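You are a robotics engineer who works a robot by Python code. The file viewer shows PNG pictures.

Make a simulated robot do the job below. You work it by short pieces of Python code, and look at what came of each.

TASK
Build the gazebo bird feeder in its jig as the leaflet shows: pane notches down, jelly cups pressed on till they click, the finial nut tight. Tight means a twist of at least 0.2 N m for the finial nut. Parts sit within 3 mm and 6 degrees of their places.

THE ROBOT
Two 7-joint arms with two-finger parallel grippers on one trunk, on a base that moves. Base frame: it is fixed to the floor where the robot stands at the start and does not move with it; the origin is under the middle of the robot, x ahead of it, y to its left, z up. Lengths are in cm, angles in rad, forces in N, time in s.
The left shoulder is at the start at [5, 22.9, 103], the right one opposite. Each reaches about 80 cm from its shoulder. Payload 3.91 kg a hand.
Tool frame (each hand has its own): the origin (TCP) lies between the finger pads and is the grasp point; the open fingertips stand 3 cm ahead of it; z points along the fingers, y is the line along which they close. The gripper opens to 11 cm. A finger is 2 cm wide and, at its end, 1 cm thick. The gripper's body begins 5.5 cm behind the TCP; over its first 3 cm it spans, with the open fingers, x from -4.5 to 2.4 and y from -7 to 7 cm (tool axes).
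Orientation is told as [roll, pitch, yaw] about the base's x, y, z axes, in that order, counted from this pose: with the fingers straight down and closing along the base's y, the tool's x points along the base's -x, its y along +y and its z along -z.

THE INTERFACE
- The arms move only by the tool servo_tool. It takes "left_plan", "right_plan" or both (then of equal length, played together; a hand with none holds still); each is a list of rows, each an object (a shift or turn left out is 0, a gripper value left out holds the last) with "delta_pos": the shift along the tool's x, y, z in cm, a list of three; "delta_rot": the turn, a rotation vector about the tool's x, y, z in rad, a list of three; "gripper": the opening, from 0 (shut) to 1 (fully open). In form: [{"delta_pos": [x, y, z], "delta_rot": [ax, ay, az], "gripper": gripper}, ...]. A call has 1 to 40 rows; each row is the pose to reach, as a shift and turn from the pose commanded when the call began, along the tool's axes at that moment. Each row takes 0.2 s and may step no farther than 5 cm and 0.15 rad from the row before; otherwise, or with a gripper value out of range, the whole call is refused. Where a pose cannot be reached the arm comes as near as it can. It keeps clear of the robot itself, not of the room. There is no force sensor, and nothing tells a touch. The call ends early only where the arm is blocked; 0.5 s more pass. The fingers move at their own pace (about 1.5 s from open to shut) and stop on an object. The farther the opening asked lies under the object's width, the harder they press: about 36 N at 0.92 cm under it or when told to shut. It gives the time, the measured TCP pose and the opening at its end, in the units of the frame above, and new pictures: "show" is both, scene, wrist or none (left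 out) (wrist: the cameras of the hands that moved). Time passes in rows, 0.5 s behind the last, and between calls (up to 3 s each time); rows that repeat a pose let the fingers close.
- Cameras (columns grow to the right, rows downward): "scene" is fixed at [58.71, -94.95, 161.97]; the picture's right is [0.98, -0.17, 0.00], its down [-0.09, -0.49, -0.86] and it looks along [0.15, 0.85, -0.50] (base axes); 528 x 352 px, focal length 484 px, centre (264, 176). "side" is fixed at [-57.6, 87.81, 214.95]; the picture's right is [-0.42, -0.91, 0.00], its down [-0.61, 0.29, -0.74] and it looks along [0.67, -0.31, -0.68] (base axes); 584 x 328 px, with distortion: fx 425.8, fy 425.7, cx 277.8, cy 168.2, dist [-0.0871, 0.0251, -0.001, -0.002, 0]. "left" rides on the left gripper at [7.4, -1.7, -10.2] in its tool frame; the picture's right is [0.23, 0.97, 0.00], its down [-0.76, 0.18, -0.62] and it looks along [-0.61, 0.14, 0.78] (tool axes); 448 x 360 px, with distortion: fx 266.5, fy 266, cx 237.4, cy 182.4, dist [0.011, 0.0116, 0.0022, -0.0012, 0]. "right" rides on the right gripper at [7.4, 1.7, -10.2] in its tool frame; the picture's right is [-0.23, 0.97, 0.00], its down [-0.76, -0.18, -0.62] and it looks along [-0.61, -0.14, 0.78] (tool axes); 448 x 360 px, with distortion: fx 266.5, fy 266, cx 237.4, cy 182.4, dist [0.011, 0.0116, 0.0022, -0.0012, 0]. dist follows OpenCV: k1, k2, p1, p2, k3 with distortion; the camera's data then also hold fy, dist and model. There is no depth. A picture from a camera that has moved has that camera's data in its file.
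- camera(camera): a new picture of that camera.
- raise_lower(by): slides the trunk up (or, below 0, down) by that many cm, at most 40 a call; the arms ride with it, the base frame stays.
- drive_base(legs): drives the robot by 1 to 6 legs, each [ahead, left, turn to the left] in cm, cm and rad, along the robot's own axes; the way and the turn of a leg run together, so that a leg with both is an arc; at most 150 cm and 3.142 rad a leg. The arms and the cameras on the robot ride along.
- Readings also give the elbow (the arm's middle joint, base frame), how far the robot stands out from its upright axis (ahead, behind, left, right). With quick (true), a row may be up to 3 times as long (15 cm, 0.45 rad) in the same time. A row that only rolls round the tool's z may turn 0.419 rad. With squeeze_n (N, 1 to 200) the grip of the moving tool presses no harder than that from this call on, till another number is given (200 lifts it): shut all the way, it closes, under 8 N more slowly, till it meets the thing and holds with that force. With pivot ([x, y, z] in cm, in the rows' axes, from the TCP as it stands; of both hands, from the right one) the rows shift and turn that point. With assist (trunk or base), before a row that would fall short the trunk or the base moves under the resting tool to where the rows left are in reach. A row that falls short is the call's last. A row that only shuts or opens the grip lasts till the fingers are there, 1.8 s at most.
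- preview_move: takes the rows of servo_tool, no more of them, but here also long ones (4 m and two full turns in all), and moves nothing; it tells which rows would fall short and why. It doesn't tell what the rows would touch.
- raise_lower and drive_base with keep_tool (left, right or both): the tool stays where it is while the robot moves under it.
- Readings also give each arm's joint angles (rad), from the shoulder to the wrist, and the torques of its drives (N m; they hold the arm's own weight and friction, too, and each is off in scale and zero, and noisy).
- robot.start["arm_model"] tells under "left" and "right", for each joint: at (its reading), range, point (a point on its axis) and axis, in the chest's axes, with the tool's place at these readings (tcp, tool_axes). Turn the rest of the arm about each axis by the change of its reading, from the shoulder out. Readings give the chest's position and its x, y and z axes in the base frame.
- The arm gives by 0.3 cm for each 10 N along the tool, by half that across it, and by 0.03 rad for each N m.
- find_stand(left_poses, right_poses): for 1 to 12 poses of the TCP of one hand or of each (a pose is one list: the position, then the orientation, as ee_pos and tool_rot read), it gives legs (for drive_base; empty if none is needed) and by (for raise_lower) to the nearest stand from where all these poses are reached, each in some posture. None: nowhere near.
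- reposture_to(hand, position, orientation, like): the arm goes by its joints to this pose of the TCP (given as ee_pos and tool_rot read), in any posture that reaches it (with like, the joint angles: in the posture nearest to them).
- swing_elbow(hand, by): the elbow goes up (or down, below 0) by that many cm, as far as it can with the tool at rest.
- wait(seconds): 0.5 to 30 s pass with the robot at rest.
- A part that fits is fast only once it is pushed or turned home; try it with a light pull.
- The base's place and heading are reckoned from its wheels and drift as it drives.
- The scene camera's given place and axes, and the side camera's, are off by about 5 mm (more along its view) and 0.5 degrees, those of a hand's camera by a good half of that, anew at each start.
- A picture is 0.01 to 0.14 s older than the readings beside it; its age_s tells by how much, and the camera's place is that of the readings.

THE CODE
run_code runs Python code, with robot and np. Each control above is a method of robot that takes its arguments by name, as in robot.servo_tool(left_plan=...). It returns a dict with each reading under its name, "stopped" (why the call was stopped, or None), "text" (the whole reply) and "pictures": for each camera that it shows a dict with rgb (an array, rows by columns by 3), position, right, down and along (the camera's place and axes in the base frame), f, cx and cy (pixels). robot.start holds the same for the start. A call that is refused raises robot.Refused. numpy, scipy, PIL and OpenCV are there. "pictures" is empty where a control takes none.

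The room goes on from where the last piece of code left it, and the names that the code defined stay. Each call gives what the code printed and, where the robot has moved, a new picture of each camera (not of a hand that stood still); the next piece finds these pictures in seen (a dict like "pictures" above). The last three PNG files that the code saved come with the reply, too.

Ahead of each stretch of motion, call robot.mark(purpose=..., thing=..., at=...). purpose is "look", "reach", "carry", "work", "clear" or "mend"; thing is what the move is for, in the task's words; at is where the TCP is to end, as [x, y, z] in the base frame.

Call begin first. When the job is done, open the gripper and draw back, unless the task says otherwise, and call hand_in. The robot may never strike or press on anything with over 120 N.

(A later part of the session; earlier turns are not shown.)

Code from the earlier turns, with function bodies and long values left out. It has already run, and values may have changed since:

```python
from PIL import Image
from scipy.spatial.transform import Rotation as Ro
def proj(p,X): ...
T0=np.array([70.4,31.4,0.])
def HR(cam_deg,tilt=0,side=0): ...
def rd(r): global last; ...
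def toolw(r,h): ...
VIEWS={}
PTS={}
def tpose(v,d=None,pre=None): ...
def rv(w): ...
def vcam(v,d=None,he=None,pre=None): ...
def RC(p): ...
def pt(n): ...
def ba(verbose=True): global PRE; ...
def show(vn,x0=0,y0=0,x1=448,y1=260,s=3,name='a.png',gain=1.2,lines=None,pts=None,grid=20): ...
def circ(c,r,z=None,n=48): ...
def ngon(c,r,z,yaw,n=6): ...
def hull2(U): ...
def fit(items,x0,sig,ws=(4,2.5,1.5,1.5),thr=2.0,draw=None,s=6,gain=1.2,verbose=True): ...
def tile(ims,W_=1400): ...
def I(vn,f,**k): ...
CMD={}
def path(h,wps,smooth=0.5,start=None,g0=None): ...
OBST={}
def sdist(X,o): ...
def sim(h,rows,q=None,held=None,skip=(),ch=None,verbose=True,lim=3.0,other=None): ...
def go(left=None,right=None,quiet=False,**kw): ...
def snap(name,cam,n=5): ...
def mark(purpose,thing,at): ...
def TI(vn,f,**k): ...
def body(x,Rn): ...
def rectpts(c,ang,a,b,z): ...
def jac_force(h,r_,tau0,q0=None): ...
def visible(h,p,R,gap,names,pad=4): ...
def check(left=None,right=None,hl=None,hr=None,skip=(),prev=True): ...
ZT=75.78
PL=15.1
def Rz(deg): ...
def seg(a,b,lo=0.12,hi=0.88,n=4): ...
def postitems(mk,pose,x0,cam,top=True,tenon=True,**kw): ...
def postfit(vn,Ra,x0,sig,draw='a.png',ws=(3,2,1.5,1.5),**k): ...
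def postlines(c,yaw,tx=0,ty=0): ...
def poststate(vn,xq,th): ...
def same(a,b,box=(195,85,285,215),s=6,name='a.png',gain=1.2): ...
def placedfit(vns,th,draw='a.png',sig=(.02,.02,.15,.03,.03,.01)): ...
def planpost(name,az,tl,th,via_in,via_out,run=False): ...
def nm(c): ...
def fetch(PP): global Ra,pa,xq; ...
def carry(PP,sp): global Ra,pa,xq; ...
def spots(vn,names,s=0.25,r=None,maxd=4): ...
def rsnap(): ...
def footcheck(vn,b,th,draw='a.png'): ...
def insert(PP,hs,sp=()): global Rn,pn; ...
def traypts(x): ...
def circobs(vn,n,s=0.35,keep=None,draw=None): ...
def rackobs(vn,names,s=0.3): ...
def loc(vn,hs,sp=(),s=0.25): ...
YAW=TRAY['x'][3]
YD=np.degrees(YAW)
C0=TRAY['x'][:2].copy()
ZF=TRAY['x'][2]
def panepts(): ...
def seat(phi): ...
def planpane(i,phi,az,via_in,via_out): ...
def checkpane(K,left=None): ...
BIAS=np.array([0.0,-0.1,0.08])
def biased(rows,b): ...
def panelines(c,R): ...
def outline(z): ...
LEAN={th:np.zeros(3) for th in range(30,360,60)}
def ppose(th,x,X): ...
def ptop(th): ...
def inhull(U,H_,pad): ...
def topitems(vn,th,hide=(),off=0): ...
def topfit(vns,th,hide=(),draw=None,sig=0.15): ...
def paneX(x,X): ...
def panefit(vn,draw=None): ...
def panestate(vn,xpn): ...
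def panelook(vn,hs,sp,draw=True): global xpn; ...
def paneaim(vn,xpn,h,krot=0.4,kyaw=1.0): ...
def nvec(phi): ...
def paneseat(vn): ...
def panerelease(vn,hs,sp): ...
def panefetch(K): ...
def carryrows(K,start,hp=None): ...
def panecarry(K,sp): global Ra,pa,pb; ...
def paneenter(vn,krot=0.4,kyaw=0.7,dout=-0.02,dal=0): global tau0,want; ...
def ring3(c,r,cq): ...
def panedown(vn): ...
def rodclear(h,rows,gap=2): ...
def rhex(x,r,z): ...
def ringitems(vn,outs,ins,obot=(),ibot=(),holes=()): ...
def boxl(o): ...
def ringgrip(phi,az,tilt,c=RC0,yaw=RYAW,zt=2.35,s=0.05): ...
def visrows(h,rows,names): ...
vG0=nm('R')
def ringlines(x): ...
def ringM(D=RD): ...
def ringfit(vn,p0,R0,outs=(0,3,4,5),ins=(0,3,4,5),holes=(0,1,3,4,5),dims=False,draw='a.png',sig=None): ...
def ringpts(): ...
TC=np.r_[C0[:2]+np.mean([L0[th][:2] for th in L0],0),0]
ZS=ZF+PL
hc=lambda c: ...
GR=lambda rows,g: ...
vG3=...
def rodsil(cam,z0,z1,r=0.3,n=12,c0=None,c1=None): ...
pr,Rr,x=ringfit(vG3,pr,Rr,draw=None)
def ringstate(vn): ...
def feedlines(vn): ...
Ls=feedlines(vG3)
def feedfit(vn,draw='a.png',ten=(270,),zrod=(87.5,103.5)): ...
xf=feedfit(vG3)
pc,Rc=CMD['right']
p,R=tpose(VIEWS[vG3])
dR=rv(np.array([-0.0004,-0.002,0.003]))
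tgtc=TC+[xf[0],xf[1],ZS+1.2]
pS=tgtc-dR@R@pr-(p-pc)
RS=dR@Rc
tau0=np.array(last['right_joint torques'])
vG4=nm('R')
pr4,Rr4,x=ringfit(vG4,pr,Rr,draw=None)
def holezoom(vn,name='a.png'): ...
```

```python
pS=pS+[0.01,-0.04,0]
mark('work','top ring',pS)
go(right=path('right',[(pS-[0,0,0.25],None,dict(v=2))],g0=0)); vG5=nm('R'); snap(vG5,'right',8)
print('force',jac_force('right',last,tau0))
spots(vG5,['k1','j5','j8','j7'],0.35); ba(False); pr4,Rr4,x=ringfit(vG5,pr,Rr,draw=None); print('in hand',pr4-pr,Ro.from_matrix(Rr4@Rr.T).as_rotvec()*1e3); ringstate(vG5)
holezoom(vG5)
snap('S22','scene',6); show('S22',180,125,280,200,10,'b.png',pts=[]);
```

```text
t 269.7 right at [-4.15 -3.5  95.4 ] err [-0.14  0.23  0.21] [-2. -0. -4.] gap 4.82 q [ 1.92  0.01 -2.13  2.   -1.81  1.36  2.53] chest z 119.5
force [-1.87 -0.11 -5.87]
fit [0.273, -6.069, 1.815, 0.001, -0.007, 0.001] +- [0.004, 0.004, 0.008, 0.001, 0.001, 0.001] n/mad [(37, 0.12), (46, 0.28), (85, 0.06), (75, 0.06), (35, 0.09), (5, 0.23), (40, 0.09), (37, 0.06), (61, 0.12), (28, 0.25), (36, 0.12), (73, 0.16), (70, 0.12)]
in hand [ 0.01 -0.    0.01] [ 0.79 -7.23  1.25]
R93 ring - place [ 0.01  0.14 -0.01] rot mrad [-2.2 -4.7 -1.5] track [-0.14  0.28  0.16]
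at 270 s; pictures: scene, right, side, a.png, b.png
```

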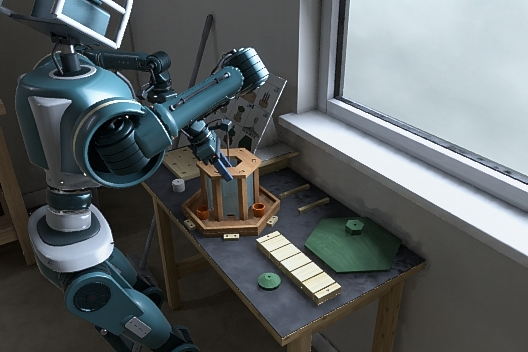

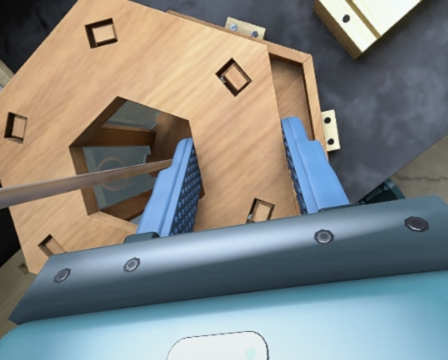

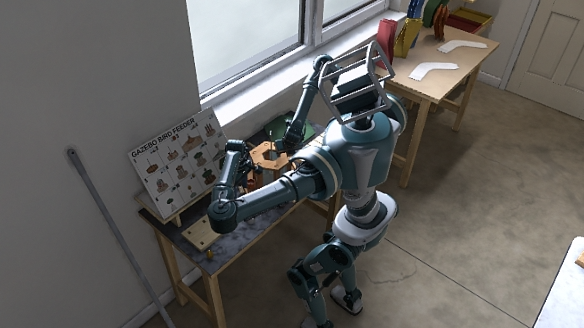

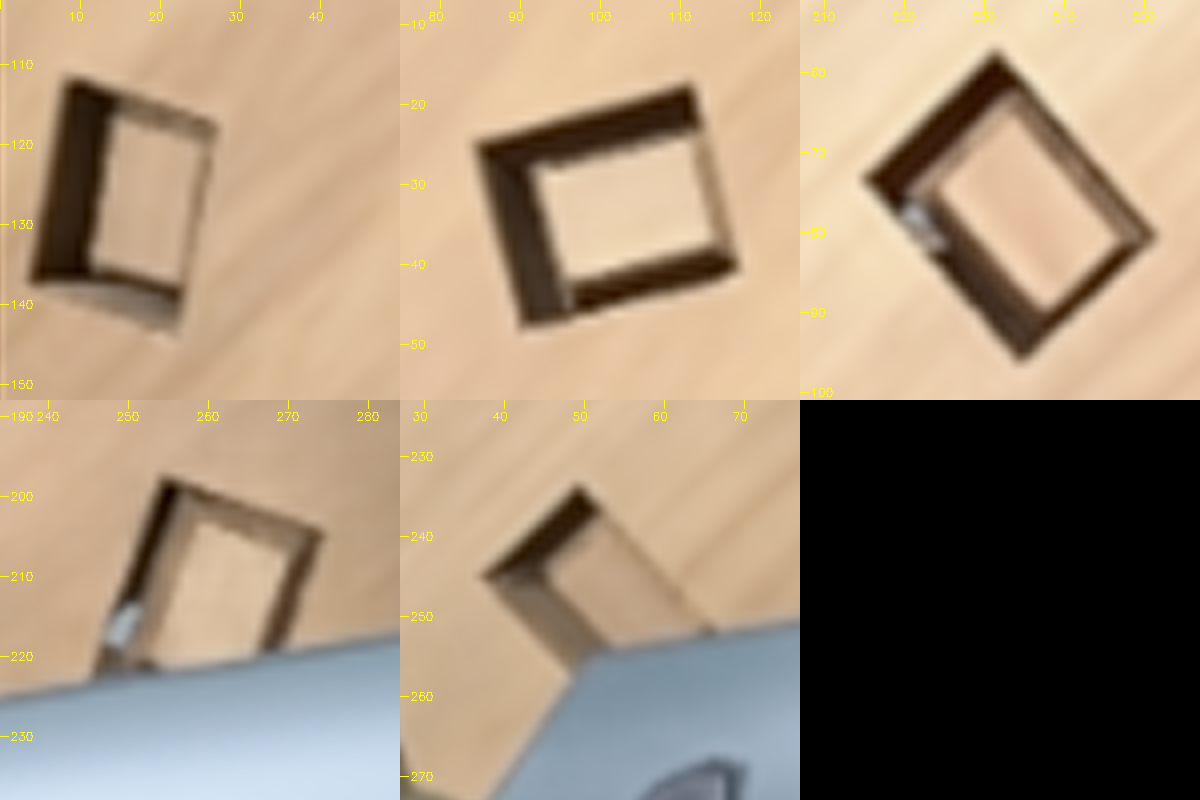

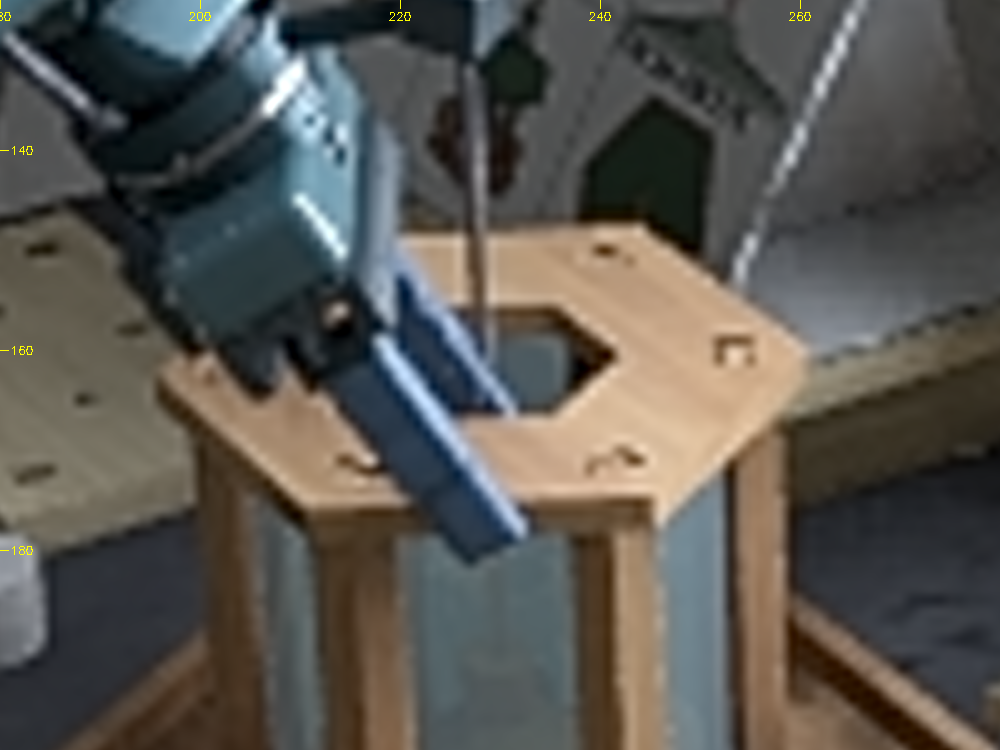

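```python
pc,Rc=CMD['right']; pr_=pc+[0.0,-0.12,0.18]
mark('clear','top ring',pr_+[0,0,6])
go(right=[(pr_,Rc,0.0),(pr_,Rc,6.2/11)]); vG6=nm('R'); snap(vG6,'right',8)
spots(vG6,['k1','j5','j8','j7'],0.35); ba(False); pr,Rr,x=ringfit(vG6,pr,Rr,draw=None); ringstate(vG6); xf=feedfit(vG6,None,ten=())
OBST['ring']=('cyl',C0[0],C0[1],9.8,92.7,93.92)
print(pt('roof'))
rv_=[]
for vn in VIEWS:
    v=VIEWS[vn]
    if v['cam'] in('left','right'):
        w=visible(v['cam'],*tpose(v),v['gap'],['roof'],3)
        if w: rv_.append((vn,np.round(vcam(vn)['position']).tolist(),w['roof']))
print(rv_)
```

```text
t 270.4 right at [-4.09 -3.81 95.39] err [-0.08  0.04  0.02] [-2. -0. -4.] gap 6.2 q [ 1.92  0.02 -2.13  2.01 -1.81  1.36  2.53] chest z 119.48
miss j7 [327.78 143.03] None 0
fit [0.24, -6.157, 1.808, 0.002, -0.008, -0.001] +- [0.004, 0.003, 0.008, 0.001, 0.001, 0.001] n/mad [(37, 0.11), (103, 0.28), (87, 0.07), (75, 0.05), (33, 0.11), (37, 0.22), (40, 0.08), (37, 0.02), (63, 0.15), (27, 0.18), (35, 0.21), (72, 0.2), (70, 0.1)]
R94 ring - place [ 0.04  0.03 -0.02] rot mrad [2.8 1.8 0.5] track [-0.14  0.19 -0.01]
fit [0.044, 0.073, 0.003, -0.001, -0.002, 0.288] +- [0.03, 0.051, 0.003, 0.002, 0.001, 0.004] n/mad [(67, 0.17), (96, 0.08), (43, 0.74), (34, 0.37), (0, 0), (22, 0.43)]
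[ 19.17 -34.03  83.49]
[]
at 270 s; pictures: scene, right, side
```

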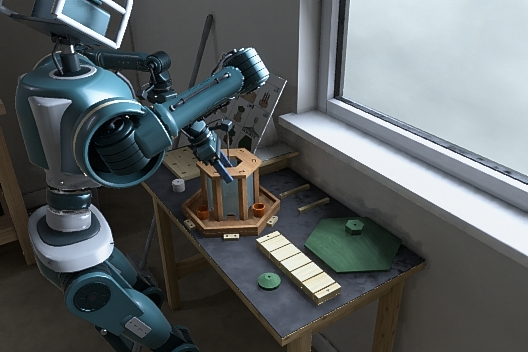

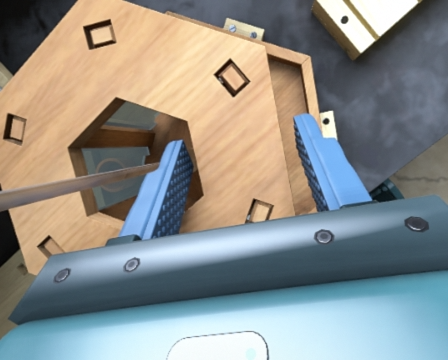

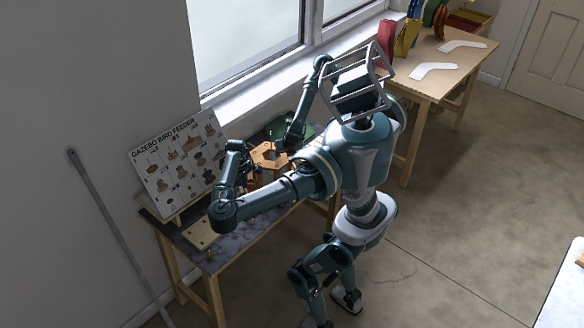

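```python
snap('S23','scene',12); snap('D23','side',12)
a=show('S23',298,205,408,280,10,None,pts=[],gain=1.5); b=show('D23',258,105,325,155,10,None,pts=[],gain=1.3)
Image.fromarray(tile([a,b],1200)).save('a.png')
# leaflet views
lv=[]
for vn in VIEWS:
    v=VIEWS[vn]
    if v['cam'] in('left','right'):
        PTS['lf']=np.array([17.,25,92]); w=visible(v['cam'],*tpose(v),v['gap'],['lf'],3)
        if w: lv.append((vn,np.round(vcam(vn)['position']).tolist(),w['lf']))
PTS.pop('lf'); print(lv)
import os; print(os.listdir('.'))
```

```text
[('L2', [-9.0, 30.0, 130.0], [173, 152]), ('L16', [-6.0, 34.0, 118.0], [115, 202]), ('R78', [9.0, 1.0, 120.0], [18, 91]), ('R79', [9.0, 1.0, 119.0], [11, 98])]
['now.json', '.link', '.new', 'a.png', '.mark', 'c.png', '.shown', 'printed.txt', 'pics', 'b.png']
at 270 s; pictures: a.png
```

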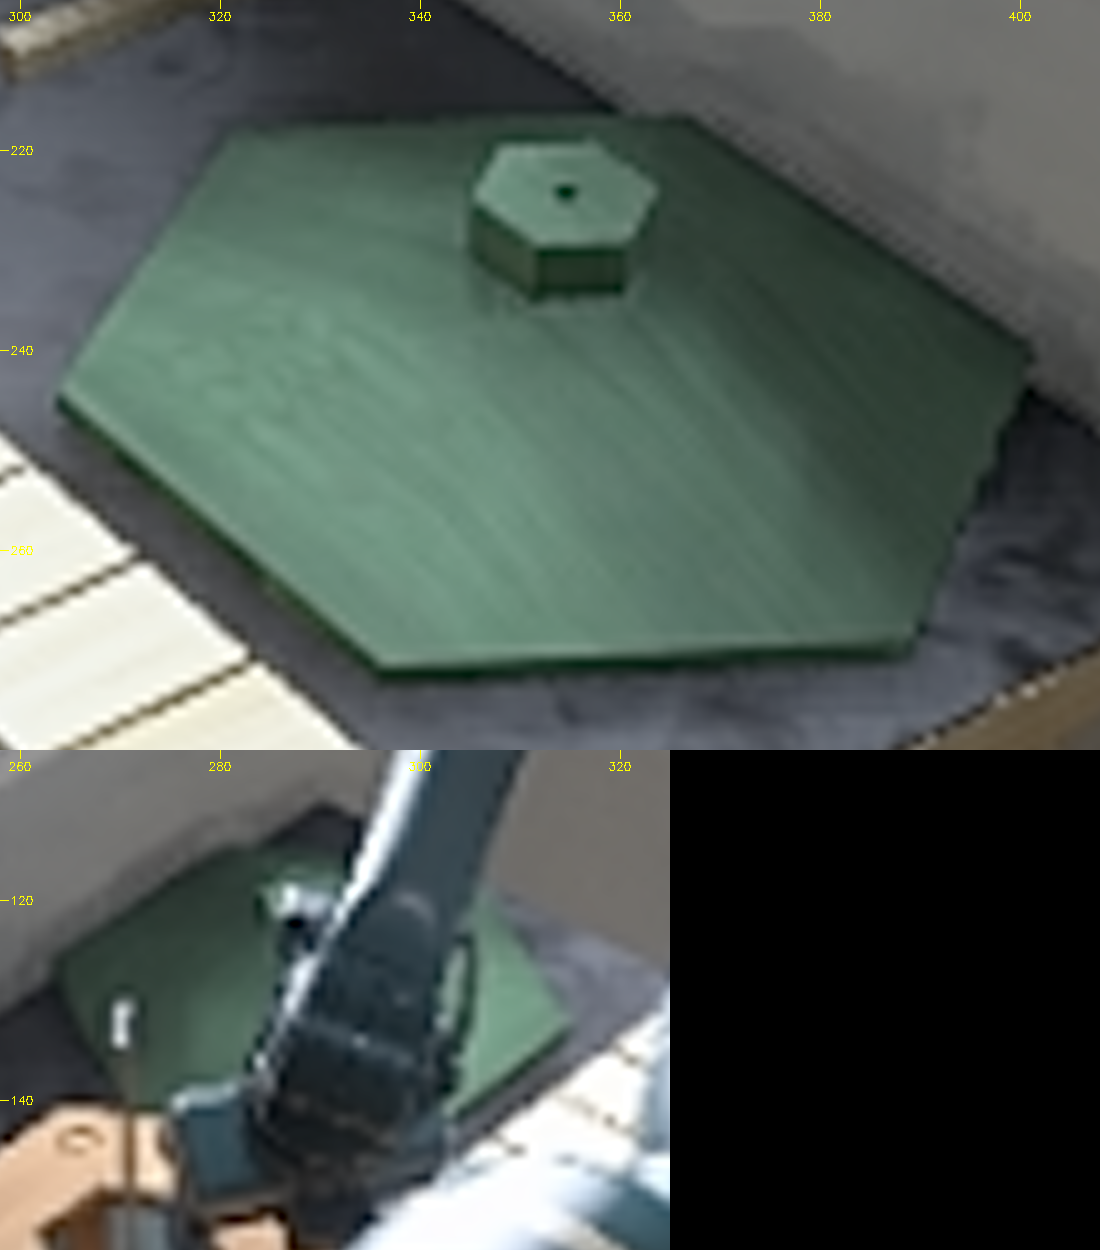

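```python
import cv2
print(VIEWS['L2'].keys())
def leaf(vn,s=28):
    _,c,Rl,hh=OBST['leaflet']; ys=np.arange(22,-22,-1/s); zs=np.arange(16,-16,-1/s); Y,Z=np.meshgrid(ys,zs)
    X=c+Y.reshape(-1,1)*Rl[:,1]+Z.reshape(-1,1)*Rl[:,2]; q=vcam(vn); U=proj(q,X).reshape(Y.shape+(2,)).astype(np.float32)
    im=np.asarray(q['rgb'] if 'rgb' in q else VIEWS[vn]['rgb'],np.float32); o=cv2.remap(im,U[...,0],U[...,1],cv2.INTER_CUBIC); return np.clip(o*255/np.percentile(o,97),0,255).astype(np.uint8)
Image.fromarray(leaf('L2')).save('a.png'); Image.fromarray(leaf('R78')).save('b.png')
```

```text
dict_keys(['pic', 'cam', 'pre', 'd', 'name', 'gap', 'p', 'R', 'sig'])
at 270 s; pictures: a.png, b.png
```

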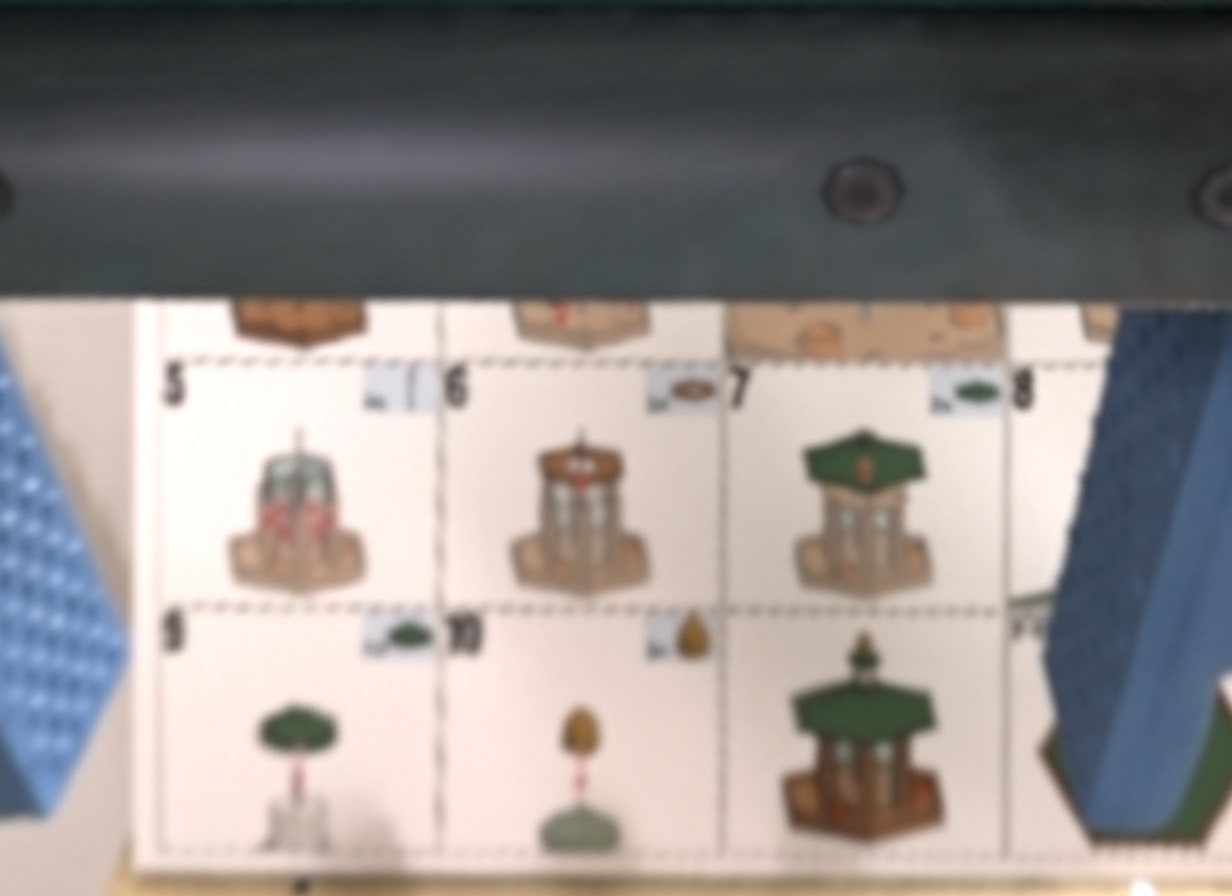

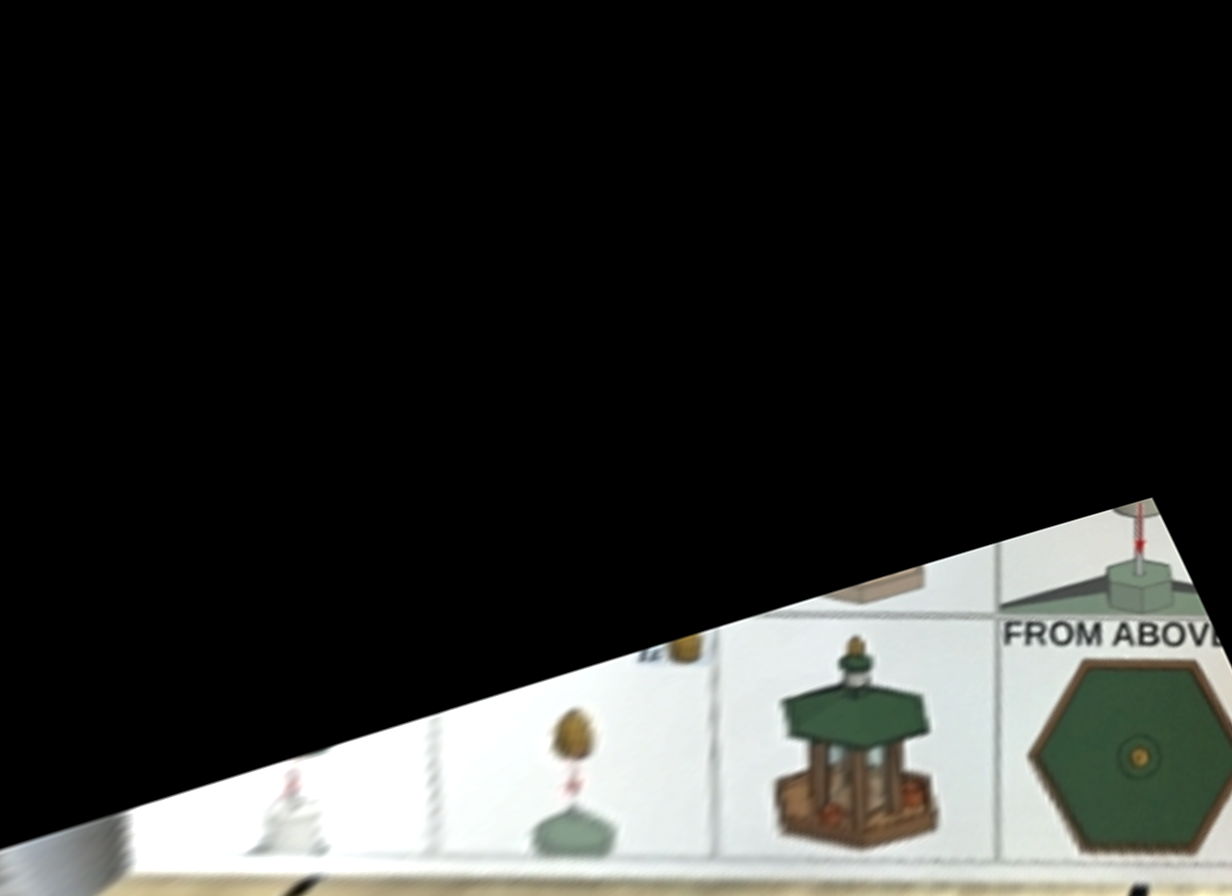

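```python
def hx(x,r,z): return ngon((x[0],x[1]),r,z,x[2]+np.pi/6)
def E(vn,f,i,n=8,lo=.08,hi=.92,**k): return I(vn,lambda x:seg(*f(x)[i:i+2],lo,hi,n),line=True,thr=1.5,**k)
eT=lambda x:hx(x,x[3],x[4]); eB=lambda x:hx(x,x[3],x[5]); bT=lambda x:hx(x,x[6],x[7]); bB=lambda x:hx(x,x[6],x[8])
print(vG0,[ (v,np.round(tpose(VIEWS[v])[0]).tolist()) for v in VIEWS if v[0]=='R' and v[1:].isdigit() and int(v[1:])>=60 and tpose(VIEWS[v])[0][1]<-28])
x0=[19.17,-34.05,YAW,14.3,76.4,75.9,2.3,83.45,81.9]
Ls=[eT(x0),eB(x0),bT(x0),bB(x0)]; Ls=[np.vstack([seg(L[i],L[i+1],0,1,6) for i in range(6)]) for L in Ls]
ims=[show('S23',298,205,408,280,6,None,pts=[],gain=1.5,lines=Ls),show('R70',270,130,410,230,5,None,pts=[],gain=1.5,lines=Ls),show('R74',320,120,448,220,5,None,pts=[],gain=1.5,lines=Ls),show(vG0,300,0,448,130,4,None,pts=[],gain=1.5,lines=Ls)]
Image.fromarray(tile(ims,1400)).save('a.png')
```

```text
R88 [('R69', [0.0, -30.0, 92.0]), ('R73', [0.0, -35.0, 92.0]), ('R77', [-0.0, -40.0, 92.0]), ('R82', [0.0, -44.0, 92.0])]
at 270 s; pictures: a.png
```

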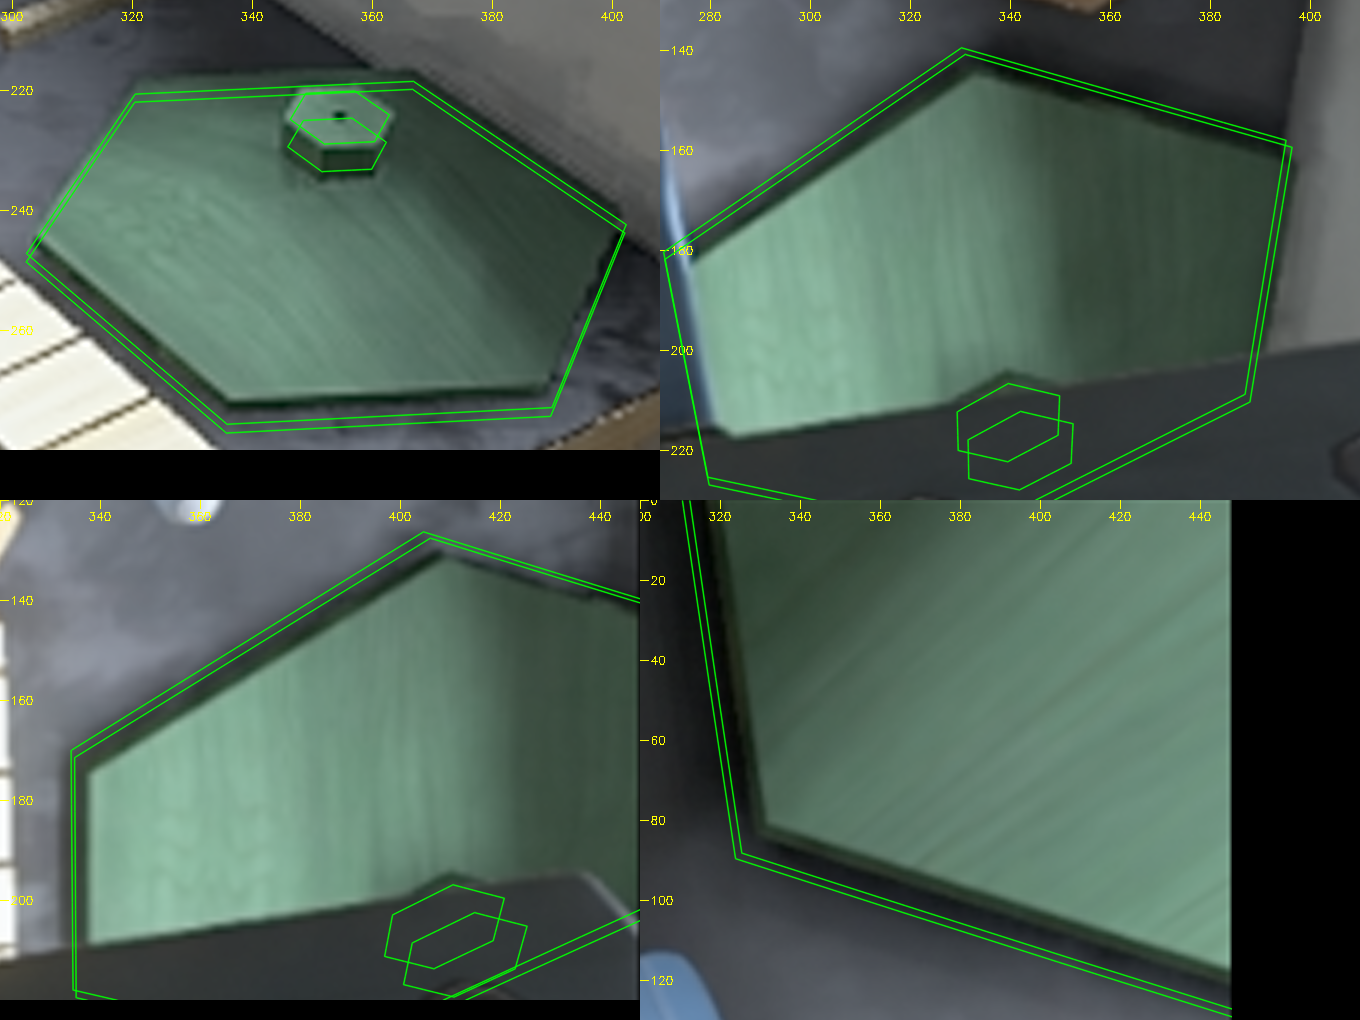

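```python
x0=[19.17,-34.05,YAW,14.0,77.4,76.9,2.5,83.45,81.6]
its=[E('S23',eT,i) for i in range(6)]+[E('S23',eB,i) for i in (2,3)]+[E('S23',bT,i,3,.2,.8) for i in range(6)]+[E('S23',bB,i,3,.2,.8) for i in (2,3)]
its+=[E(v,eT,i) for v in ('R70','R71') for i in (0,1)]+[E('R74',eT,i) for i in (0,1,2)]+[E(vG0,eT,i,14) for i in (0,1)]+[E(vG0,eB,i,14) for i in (0,1)]+[E(v,eT,i,10) for v in ('R77','R82') for i in (2,)]
xo=fit(its,x0,[.3,.3,.02,.4,.5,.5,.3,.4,.5],ws=(3,2,1.2,1.0),draw='a.png',s=4,gain=1.5)
```

```text
fit [19.251, -34.077, -0.007, 14.037, 77.44, 77.477, 2.655, 83.462, 81.547] +- [0.008, 0.011, 0.001, 0.01, 0.018, 0.024, 0.087, 0.07, 0.134] n/mad [(25, 0.11), (18, 0.09), (24, 0.08), (30, 0.31), (18, 0.19), (24, 0.3), (24, 0.02), (30, 0.2), (4, 0.12), (2, 0.27), (3, 0.02), (4, 0.11), (2, 0.57), (3, 0.14), (3, 0.36), (4, 0.18), (32, 0.15), (39, 0.19), (39, 0.15), (40, 0.14), (16, 0.44), (47, 0.11), (16, 0.11), (41, 0.08), (67, 0.19), (41, 0.1), (67, 0.03), (58, 0.31), (93, 0.08)]
at 270 s; pictures: a.png
```

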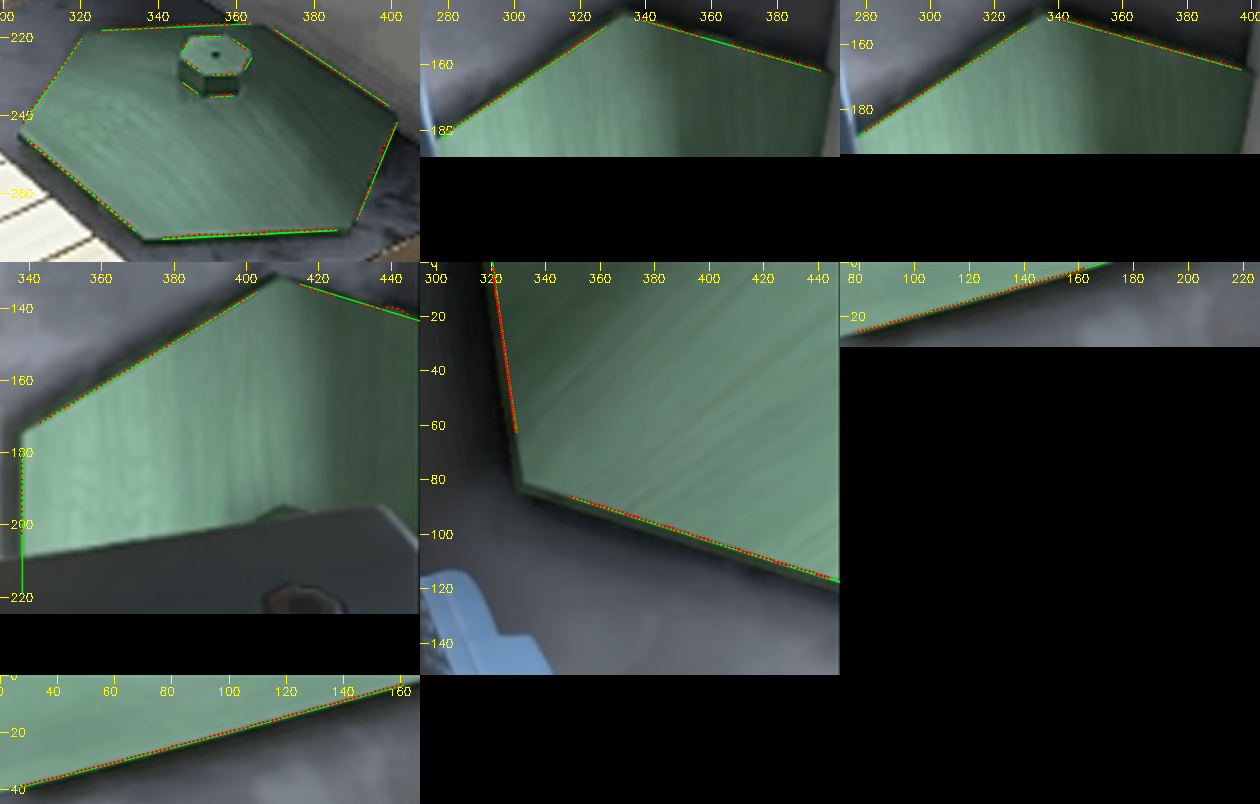

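```python
RF=dict(R=14.03,ze=77.45-83.46,zb=76.8-83.46,rb=2.62,hb=1.91,zp=ZT-83.46)   # relative to the top of the boss
RO=np.array([19.25,-34.08,83.46]); OYAW=-0.007
OBST['roof']=('cyl',19.25,-34.08,13,75,78); OBST['roof1']=('cyl',19.25,-34.08,7,75,80.2); OBST['roof2']=('cyl',19.25,-34.08,2.3,75,83.46)
def roofgrip(c=RO,yaw=OYAW,az=-30,tilt=-30,zt=2.48,s=0.15):
    R=HR(az+np.degrees(yaw),tilt); t=np.array([np.cos(np.radians(az)+yaw),np.sin(np.radians(az)+yaw),0]); return c-[0,0,0.76]-R[:,2]*zt+s*t,R
gpO,RgO=roofgrip(); print(gpO)
pc,Rc=CMD['right']
rA=path('right',[(pc+[-0.05,-0.1,4],None,dict(v=10)),((-3,-10,102),None),((7,-25,100),RgO),(gpO+[-2,1,8],None),(gpO+[-0.2,0.1,3.4],None,dict(v=10))])
a,b=check(right=rA); print(rodclear('right',rA,6.2)); sim('right',[(gpO,RgO,6.2/11)],q=b[-1][0])
for z in (114.5+1.4,101.95): sim('right',[(np.r_[C0[:2],z]+(gpO-RO)*[1,1,0],RgO,4.5/11)],q=b[0][0])
```

```text
[ 18.31 -33.53  84.85]
right 17 rows; ik err 0.01@0 margin(joint,row) (0.23, 3, 16) q [ 1.72  0.62 -2.34  1.38 -1.94  0.82  1.57] elbow [-11. -41. 122.] 
   near: {'rod/hand': (1.4, 0), 'P270/hand': (2.2, 0), 'P210/hand': (2.4, 0), 'K240/hand': (2.7, 0), 'ring/hand': (-0.6, 0), 'roof2/hand': (1.9, 16)}
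   arms apart (17.1, 0)
   preview every row is in reach
[1.4, 1.4, 1.6, 2.7, 5.0, 7.1, 9.4, 12.3, 15.7, 18.8, 21.8, 24.1, 26.2, 27.6, 28.2, 28.5, 28.6]
right 1 rows; ik err 0.00@0 margin(joint,row) (9, 0, 0) q [ 1.63  0.59 -2.34  1.3  -1.97  0.77  1.59] elbow [-11. -40. 120.] 
   near: {'roof2/hand': (0.8, 0), 'roof1/hand': (1.5, 0)}
right 1 rows; ik err 0.00@0 margin(joint,row) (9, 0, 0) q [ 2.24  0.03 -1.8   1.71 -1.37  1.58  2.1 ] elbow [-13. -23. 138.] 
   near: {}
right 1 rows; ik err 0.00@0 margin(joint,row) (9, 0, 0) q [ 2.01 -0.05 -1.98  1.8  -1.62  1.42  2.32] elbow [ -9. -21. 132.] 
   near: {'rod/hand': (1.9, 0)}
at 270 s; pictures: scene, side
```

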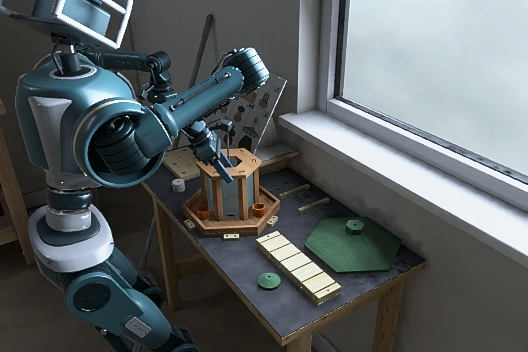

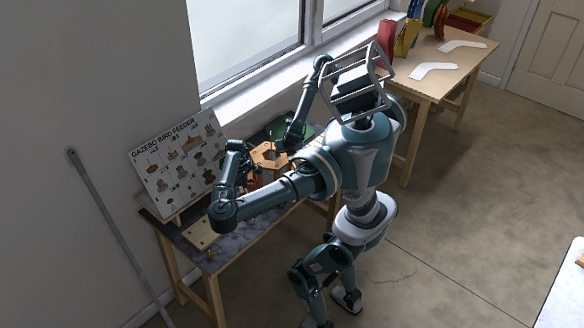

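```python
rA=path('right',[(pc+[-0.03,-0.05,5],None,dict(v=11)),((-3,-10,102.5),None),((7,-25,100),RgO),(gpO+[-2,1,8],None),(gpO+[-0.2,0.1,3.4],None,dict(v=10))])
print([np.round(r[0]-pc,2).tolist() for r in rA[:6]])
assert all(np.linalg.norm((r[0]-pc)[:2])<0.35 for r in rA if (r[0]-pc)[2]<2.6 and r[0][0]<0)
mark('reach','roof',gpO); go(right=biased(rA,BIAS)); vO0=nm('R'); snap(vO0,'right',8)
def roofM(D=RF):
    h=lambda r,z:ngon((0,0),r,z,np.pi/6)
    return dict(eT=h(D['R'],D['ze']),eB=h(D['R'],D['zb']),bT=h(D['rb'],0),bB=h(D['rb'],-D['hb']),bore=circ((0,0),D.get('bore',0.36),0))
def dense(L,n=6): return np.vstack([seg(L[i],L[i+1],0,1,n) for i in range(len(L)-1)])
show(vO0,name='b.png',pts=[],lines=[RO+dense(L)@Rz(np.degrees(OYAW)).T for L in roofM().values()]);
```

```text
[[-0.0, -0.0, 0.41], [-0.01, -0.02, 1.71], [0.04, -0.39, 3.72], [0.33, -2.17, 5.48], [1.22, -5.32, 6.48], [2.83, -8.76, 6.62]]
t 274.3 right at [ 18.01 -33.42  88.32] err [-0.1   0.11 -0.01] [-0. -0.  1.] gap 6.2 q [ 1.61  0.69 -2.14  1.38 -2.04  0.92  1.51] chest z 119.4
at 274 s; pictures: scene, right, side, b.png
```

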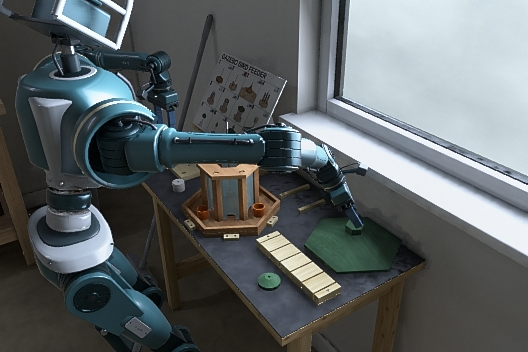

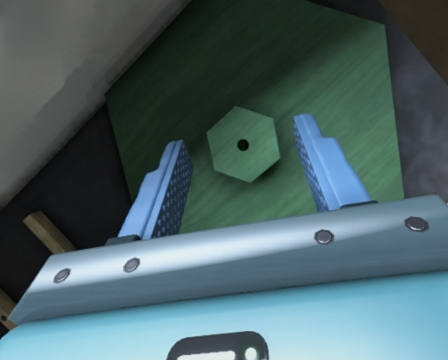

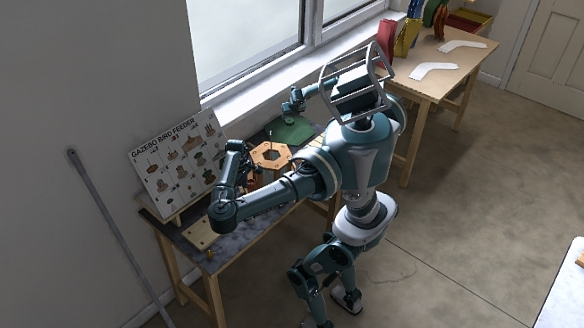

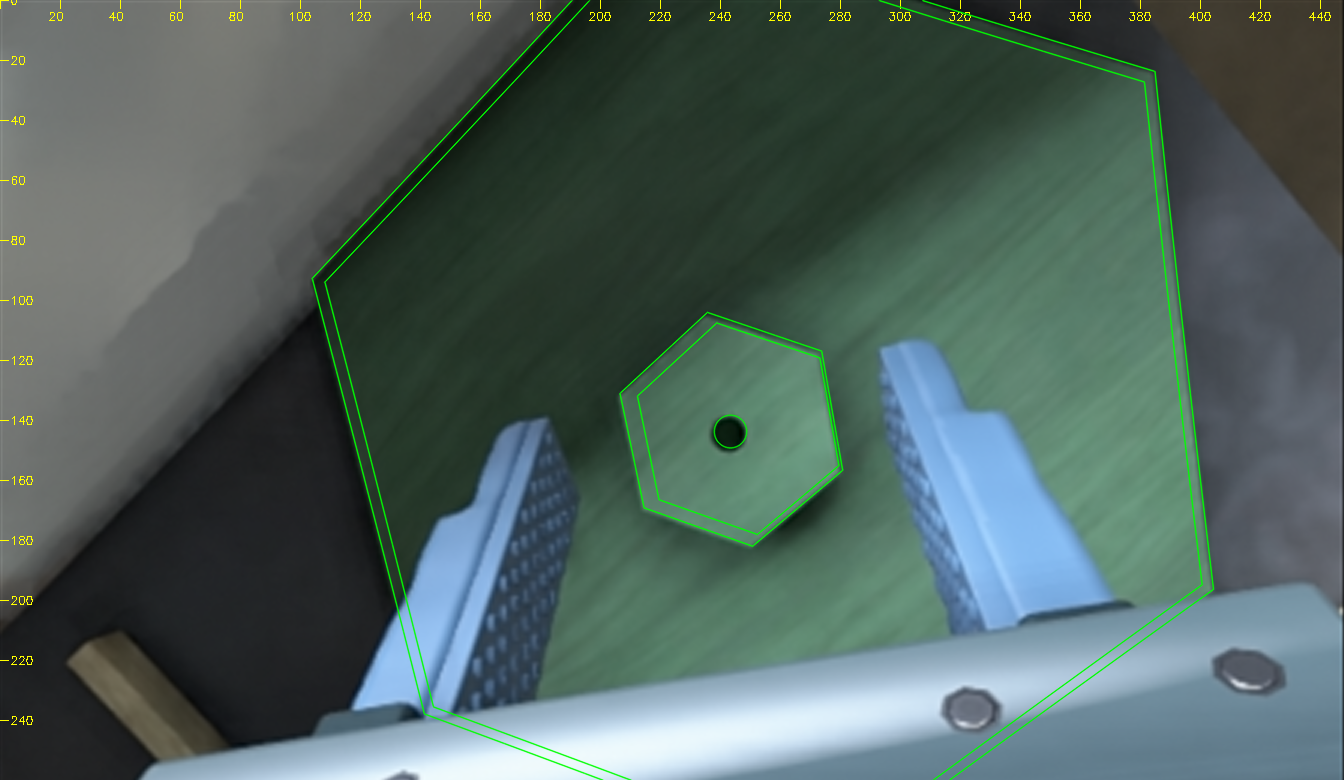

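```python
def rooffit(vn,p0,R0,eav=(0,3,4,5),bos=range(6),dims=False,draw='a.png',sig=None):
    DD=lambda x:dict(RF,rb=x[6],bore=x[7]) if dims else RF
    its=[TI(vn,lambda x,i=i:body(x,R0)(seg(*roofM(DD(x))['eT'][i:i+2],.04,.96,14)),line=True,thr=1.2) for i in eav]
    its+=[TI(vn,lambda x,i=i:body(x,R0)(seg(*roofM(DD(x))['bT'][i:i+2],.12,.88,8)),line=True,thr=1.2) for i in bos]
    its.append(TI(vn,lambda x:body(x,R0)(roofM(DD(x))['bore']),thr=2))
    x=fit(its,list(p0)+[0,0,0]+([RF['rb'],RF.get('bore',.36)] if dims else []),(sig or [.2,.2,.1,.005,.005,.01])+([.1,.1] if dims else []),ws=(4,2.5,1.5,1.5),draw=draw,s=3,gain=2)
    return np.array(x[:3]),rv(np.array(x[3:6]))@R0,x
p,R=tpose(VIEWS[vO0]); po,Ro_,x=rooffit(vO0,R.T@(RO-p),R.T@Rz(np.degrees(OYAW)),dims=True)
print('roof by this view',p+R@po,np.round(Ro.from_matrix(R@Ro_).as_rotvec()*1e3,1))
```

```text
fit [-1.232, -0.086, 4.844, 0.0, -0.0, -0.001, 2.601, 0.381] +- [0.007, 0.006, 0.009, 0.001, 0.001, 0.001, 0.005, 0.01] n/mad [(68, 0.08), (106, 0.08), (46, 0.11), (79, 0.08), (20, 0.08), (19, 0.07), (20, 0.12), (20, 0.05), (20, 0.05), (20, 0.03), (24, 0.03)]
roof by this view [ 19.23 -34.01  83.47] [-0.1  0.4 -5.6]
at 274 s; pictures: a.png
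```

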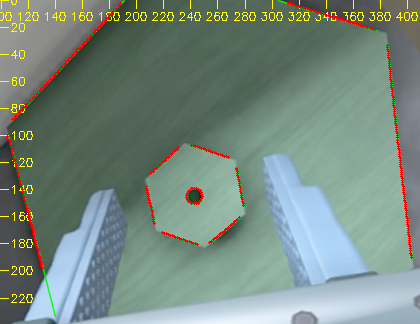

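```python
RF.update(rb=2.6,bore=0.38)
cO=p+R@po; gp2,Rg2=roofgrip(cO,-0.006); pc,Rc=CMD['right']; tgt=gp2-(p-pc); print(tgt,pc)
go(right=path('right',[(tgt,None,dict(v=6,gap=5.6))]))
tauE=np.array(last['right_joint torques'])
go(right=[(*CMD['right'],0.0)],squeeze_n=200); vO1=nm('R'); snap(vO1,'right',8)
p,R=tpose(VIEWS[vO1]); po,Ro_,x=rooffit(vO1,R.T@(cO-p),R.T@Rz(np.degrees(OYAW)),bos=(0,1,3,4,5))
print('roof',p+R@po,np.round(Ro.from_matrix(R@Ro_).as_rotvec()*1e3,1),'force',jac_force('right',last,tauE))
```

```text
[ 18.38 -33.59  84.91] [ 18.11 -33.53  88.33]
t 276.1 right at [ 18.39 -33.51  84.83] err [ 0.01  0.09 -0.08] [-0. -0.  0.] gap 5.67 q [ 1.53  0.66 -2.14  1.3  -2.06  0.86  1.52] chest z 119.41
t 277.1 right at [ 18.4  -33.47  84.83] err [ 0.02  0.13 -0.08] [-0. -0.  1.] gap 4.5 q [ 1.53  0.65 -2.14  1.3  -2.06  0.86  1.52] chest z 119.41
fit [0.149, -0.029, 1.673, 0.0, -0.0, -0.001] +- [0.005, 0.007, 0.006, 0.001, 0.001, 0.001] n/mad [(96, 0.05), (115, 0.07), (7, 0.2), (76, 0.04), (0, 0), (24, 0.11), (0, 0), (25, 0.05), (24, 0.04), (29, 0.13)]
roof [ 19.28 -34.07  83.48] [-0.1  0.6 -5.8] force [ 1.68 -1.09 -0.07]
at 277 s; pictures: scene, right, side, a.png
```

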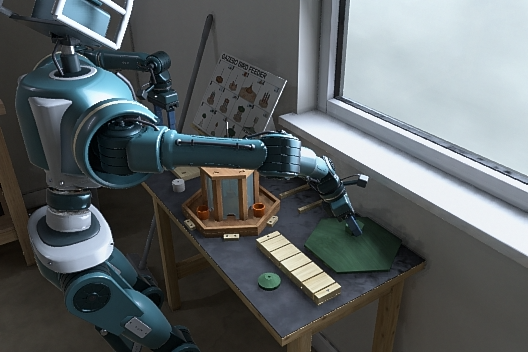

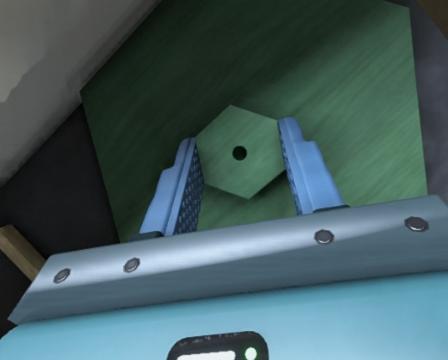

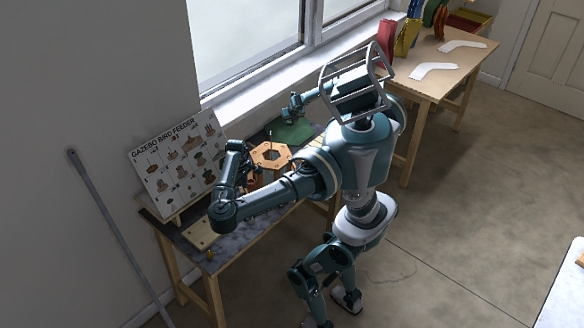

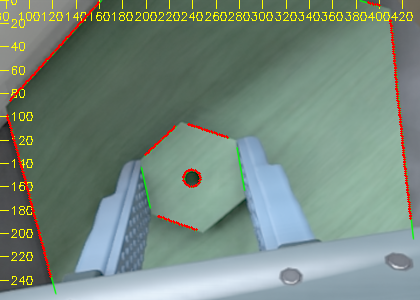

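```python
def roofpts():
    M=roofM(); P=[dense(M['eT'],10),dense(M['eB'],10),dense(ngon((0,0),4.1,RF['zp'],np.pi/6),4),dense(ngon((0,0),9,RF['zb'],np.pi/6),8),np.array([[0,0,RF['zp']]])]; return np.vstack(P)
for k in ('roof','roof1','roof2'): OBST.pop(k,None)
ldO=(po+roofpts()@Ro_.T,0.0); Rh=Rz(YD)@Ro_.T; hc=lambda c:np.array(c)-Rh@po
RT=pt('rodtop').copy(); print(RT)
pc,Rc=CMD['right']
r0=path('right',[(pc+[-0.3,0,2.0],None,dict(v=7)),(hc((18,-33.7,87.5)),None,dict(v=9))],g0=0)
def roofcarry(start=None):
    hov=hc(RT+[0,0,0.7-RF['zp']])+[-0.03,-0.12,0.15]
    return path('right',[(hc((15,-32.5,90.5)),None,dict(v=16)),(hc((9,-29,98)),None,dict(v=18)),(hc((5,-22,110)),None,dict(v=18)),(hc((2,-13,117)),Rh,dict(v=18)),(hov+[0.1,-1.5,1.8],None,dict(v=14)),(hov,None,dict(v=4))],g0=0,start=start)
rC=roofcarry(r0[-1][:2])
a,b=check(right=GR(r0+rC,4.5),hr=ldO)
print([round(float(sdist(r[0]+ldO[0]@r[1].T,OBST['rod']).min()),1) for r in rC]); print([round(float(sdist(r[0]+ldO[0]@r[1].T,OBST['sill']).min()),1) for r in rC])
mark('carry','roof',hc(np.r_[C0[:2],100.56]))
go(right=r0); vO2=nm('R'); snap(vO2,'right',6); print('force',jac_force('right',last,tauE))
po2,Ro2,x=rooffit(vO2,po,Ro_,bos=(1,3,4,5),sig=[.2,.2,.2,.03,.03,.03]); print('moved in hand',po2-po,Ro.from_matrix(Ro2@Ro_.T).as_rotvec()*1e3)
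snap('S24','scene',6); show('S24',290,190,410,280,9,'b.png',pts=[],gain=1.5);
```

```text
[ -0.11   1.01 106.8 ]
Traceback (most recent call last):
  File "code157", line 12, in <module>
    a,b=check(right=GR(r0+rC,4.5),hr=ldO)
        ~~~~~^^^^^^^^^^^^^^^^^^^^^^^^^^^^
  File "code39", line 3, in check
    a=sim('left',left or still('left'),held=hl,skip=skip,verbose=bool(left)); b=sim('right',right or still('right'),held=hr,skip=skip,verbose=bool(right)); mutual(a,b)
  File "code6", line 22, in ik
    e=np.r_[(p-x)/30,Ro.from_matrix(R@Rc.T).as_rotvec()]
                     ~~~~~~~~~~~~~~^^^^^^^^
ValueError: Expected `matrix` to have shape (3, 3) or (N, 3, 3), got (3,)
at 277 s; pictures: none, as the robot has not moved
```

```python
import types
def names(co):
    s=set(co.co_names)
    for c in co.co_consts:
        if isinstance(c,types.CodeType): s|=names(c)
    return s
FN={k:v for k,v in globals().items() if isinstance(v,types.FunctionType) and v.__globals__ is globals()}
for g in ('RT','RO','RR','RP','RS','RD','RF','E','TC','ZS','L0','GR','hc','hx','eT','eB','bT','bB','dense','look','po','pr','xr','xo','xf','a','b','c','x','p','R','d','F','res','names','rv_','lv','w','v','q','cq','Hp','top','hov','its','ims','Ls'):
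    u=[k for k,f_ in FN.items() if g in names(f_.__code__)]
    if u: print(g,u)
import dis
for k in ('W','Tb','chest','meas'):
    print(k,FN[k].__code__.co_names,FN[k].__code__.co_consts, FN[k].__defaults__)
```

```text
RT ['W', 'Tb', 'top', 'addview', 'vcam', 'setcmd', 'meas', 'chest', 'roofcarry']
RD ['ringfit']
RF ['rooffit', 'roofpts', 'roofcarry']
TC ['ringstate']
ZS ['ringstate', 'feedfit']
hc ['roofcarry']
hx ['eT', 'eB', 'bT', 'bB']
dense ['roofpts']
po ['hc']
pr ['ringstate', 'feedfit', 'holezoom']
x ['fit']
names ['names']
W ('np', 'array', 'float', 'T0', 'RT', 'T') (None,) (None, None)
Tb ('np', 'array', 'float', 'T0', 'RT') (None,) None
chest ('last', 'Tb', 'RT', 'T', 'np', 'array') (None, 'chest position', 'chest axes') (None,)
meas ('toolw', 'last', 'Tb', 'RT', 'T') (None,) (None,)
at 277 s; pictures: none, as the robot has not moved
```

```python
ROD=RT.copy()
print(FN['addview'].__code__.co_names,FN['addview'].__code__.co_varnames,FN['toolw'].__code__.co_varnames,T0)
v=VIEWS[vO1]; pw,Rw=toolw(last,'right'); M=Rw@v['R'].T; print(np.array2string(M,precision=6),np.degrees(np.arctan2(M[1,0],M[0,0])))
print((pw-T0)@M-v['p'])
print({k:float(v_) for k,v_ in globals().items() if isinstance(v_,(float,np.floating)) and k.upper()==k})
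```

```text
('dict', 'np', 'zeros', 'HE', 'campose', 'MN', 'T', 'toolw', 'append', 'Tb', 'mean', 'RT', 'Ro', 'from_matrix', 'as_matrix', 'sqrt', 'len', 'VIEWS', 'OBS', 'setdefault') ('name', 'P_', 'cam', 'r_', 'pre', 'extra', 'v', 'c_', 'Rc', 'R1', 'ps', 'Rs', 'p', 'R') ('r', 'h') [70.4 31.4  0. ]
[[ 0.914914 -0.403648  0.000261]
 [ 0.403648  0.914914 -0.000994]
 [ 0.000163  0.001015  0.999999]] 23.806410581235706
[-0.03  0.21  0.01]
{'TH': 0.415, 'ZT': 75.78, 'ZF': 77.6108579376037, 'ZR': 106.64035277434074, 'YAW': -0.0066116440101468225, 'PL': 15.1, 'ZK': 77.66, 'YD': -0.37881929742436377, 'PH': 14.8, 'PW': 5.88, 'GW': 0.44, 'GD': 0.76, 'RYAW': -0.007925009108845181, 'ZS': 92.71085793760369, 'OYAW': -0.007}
at 277 s; pictures: none, as the robot has not moved
```

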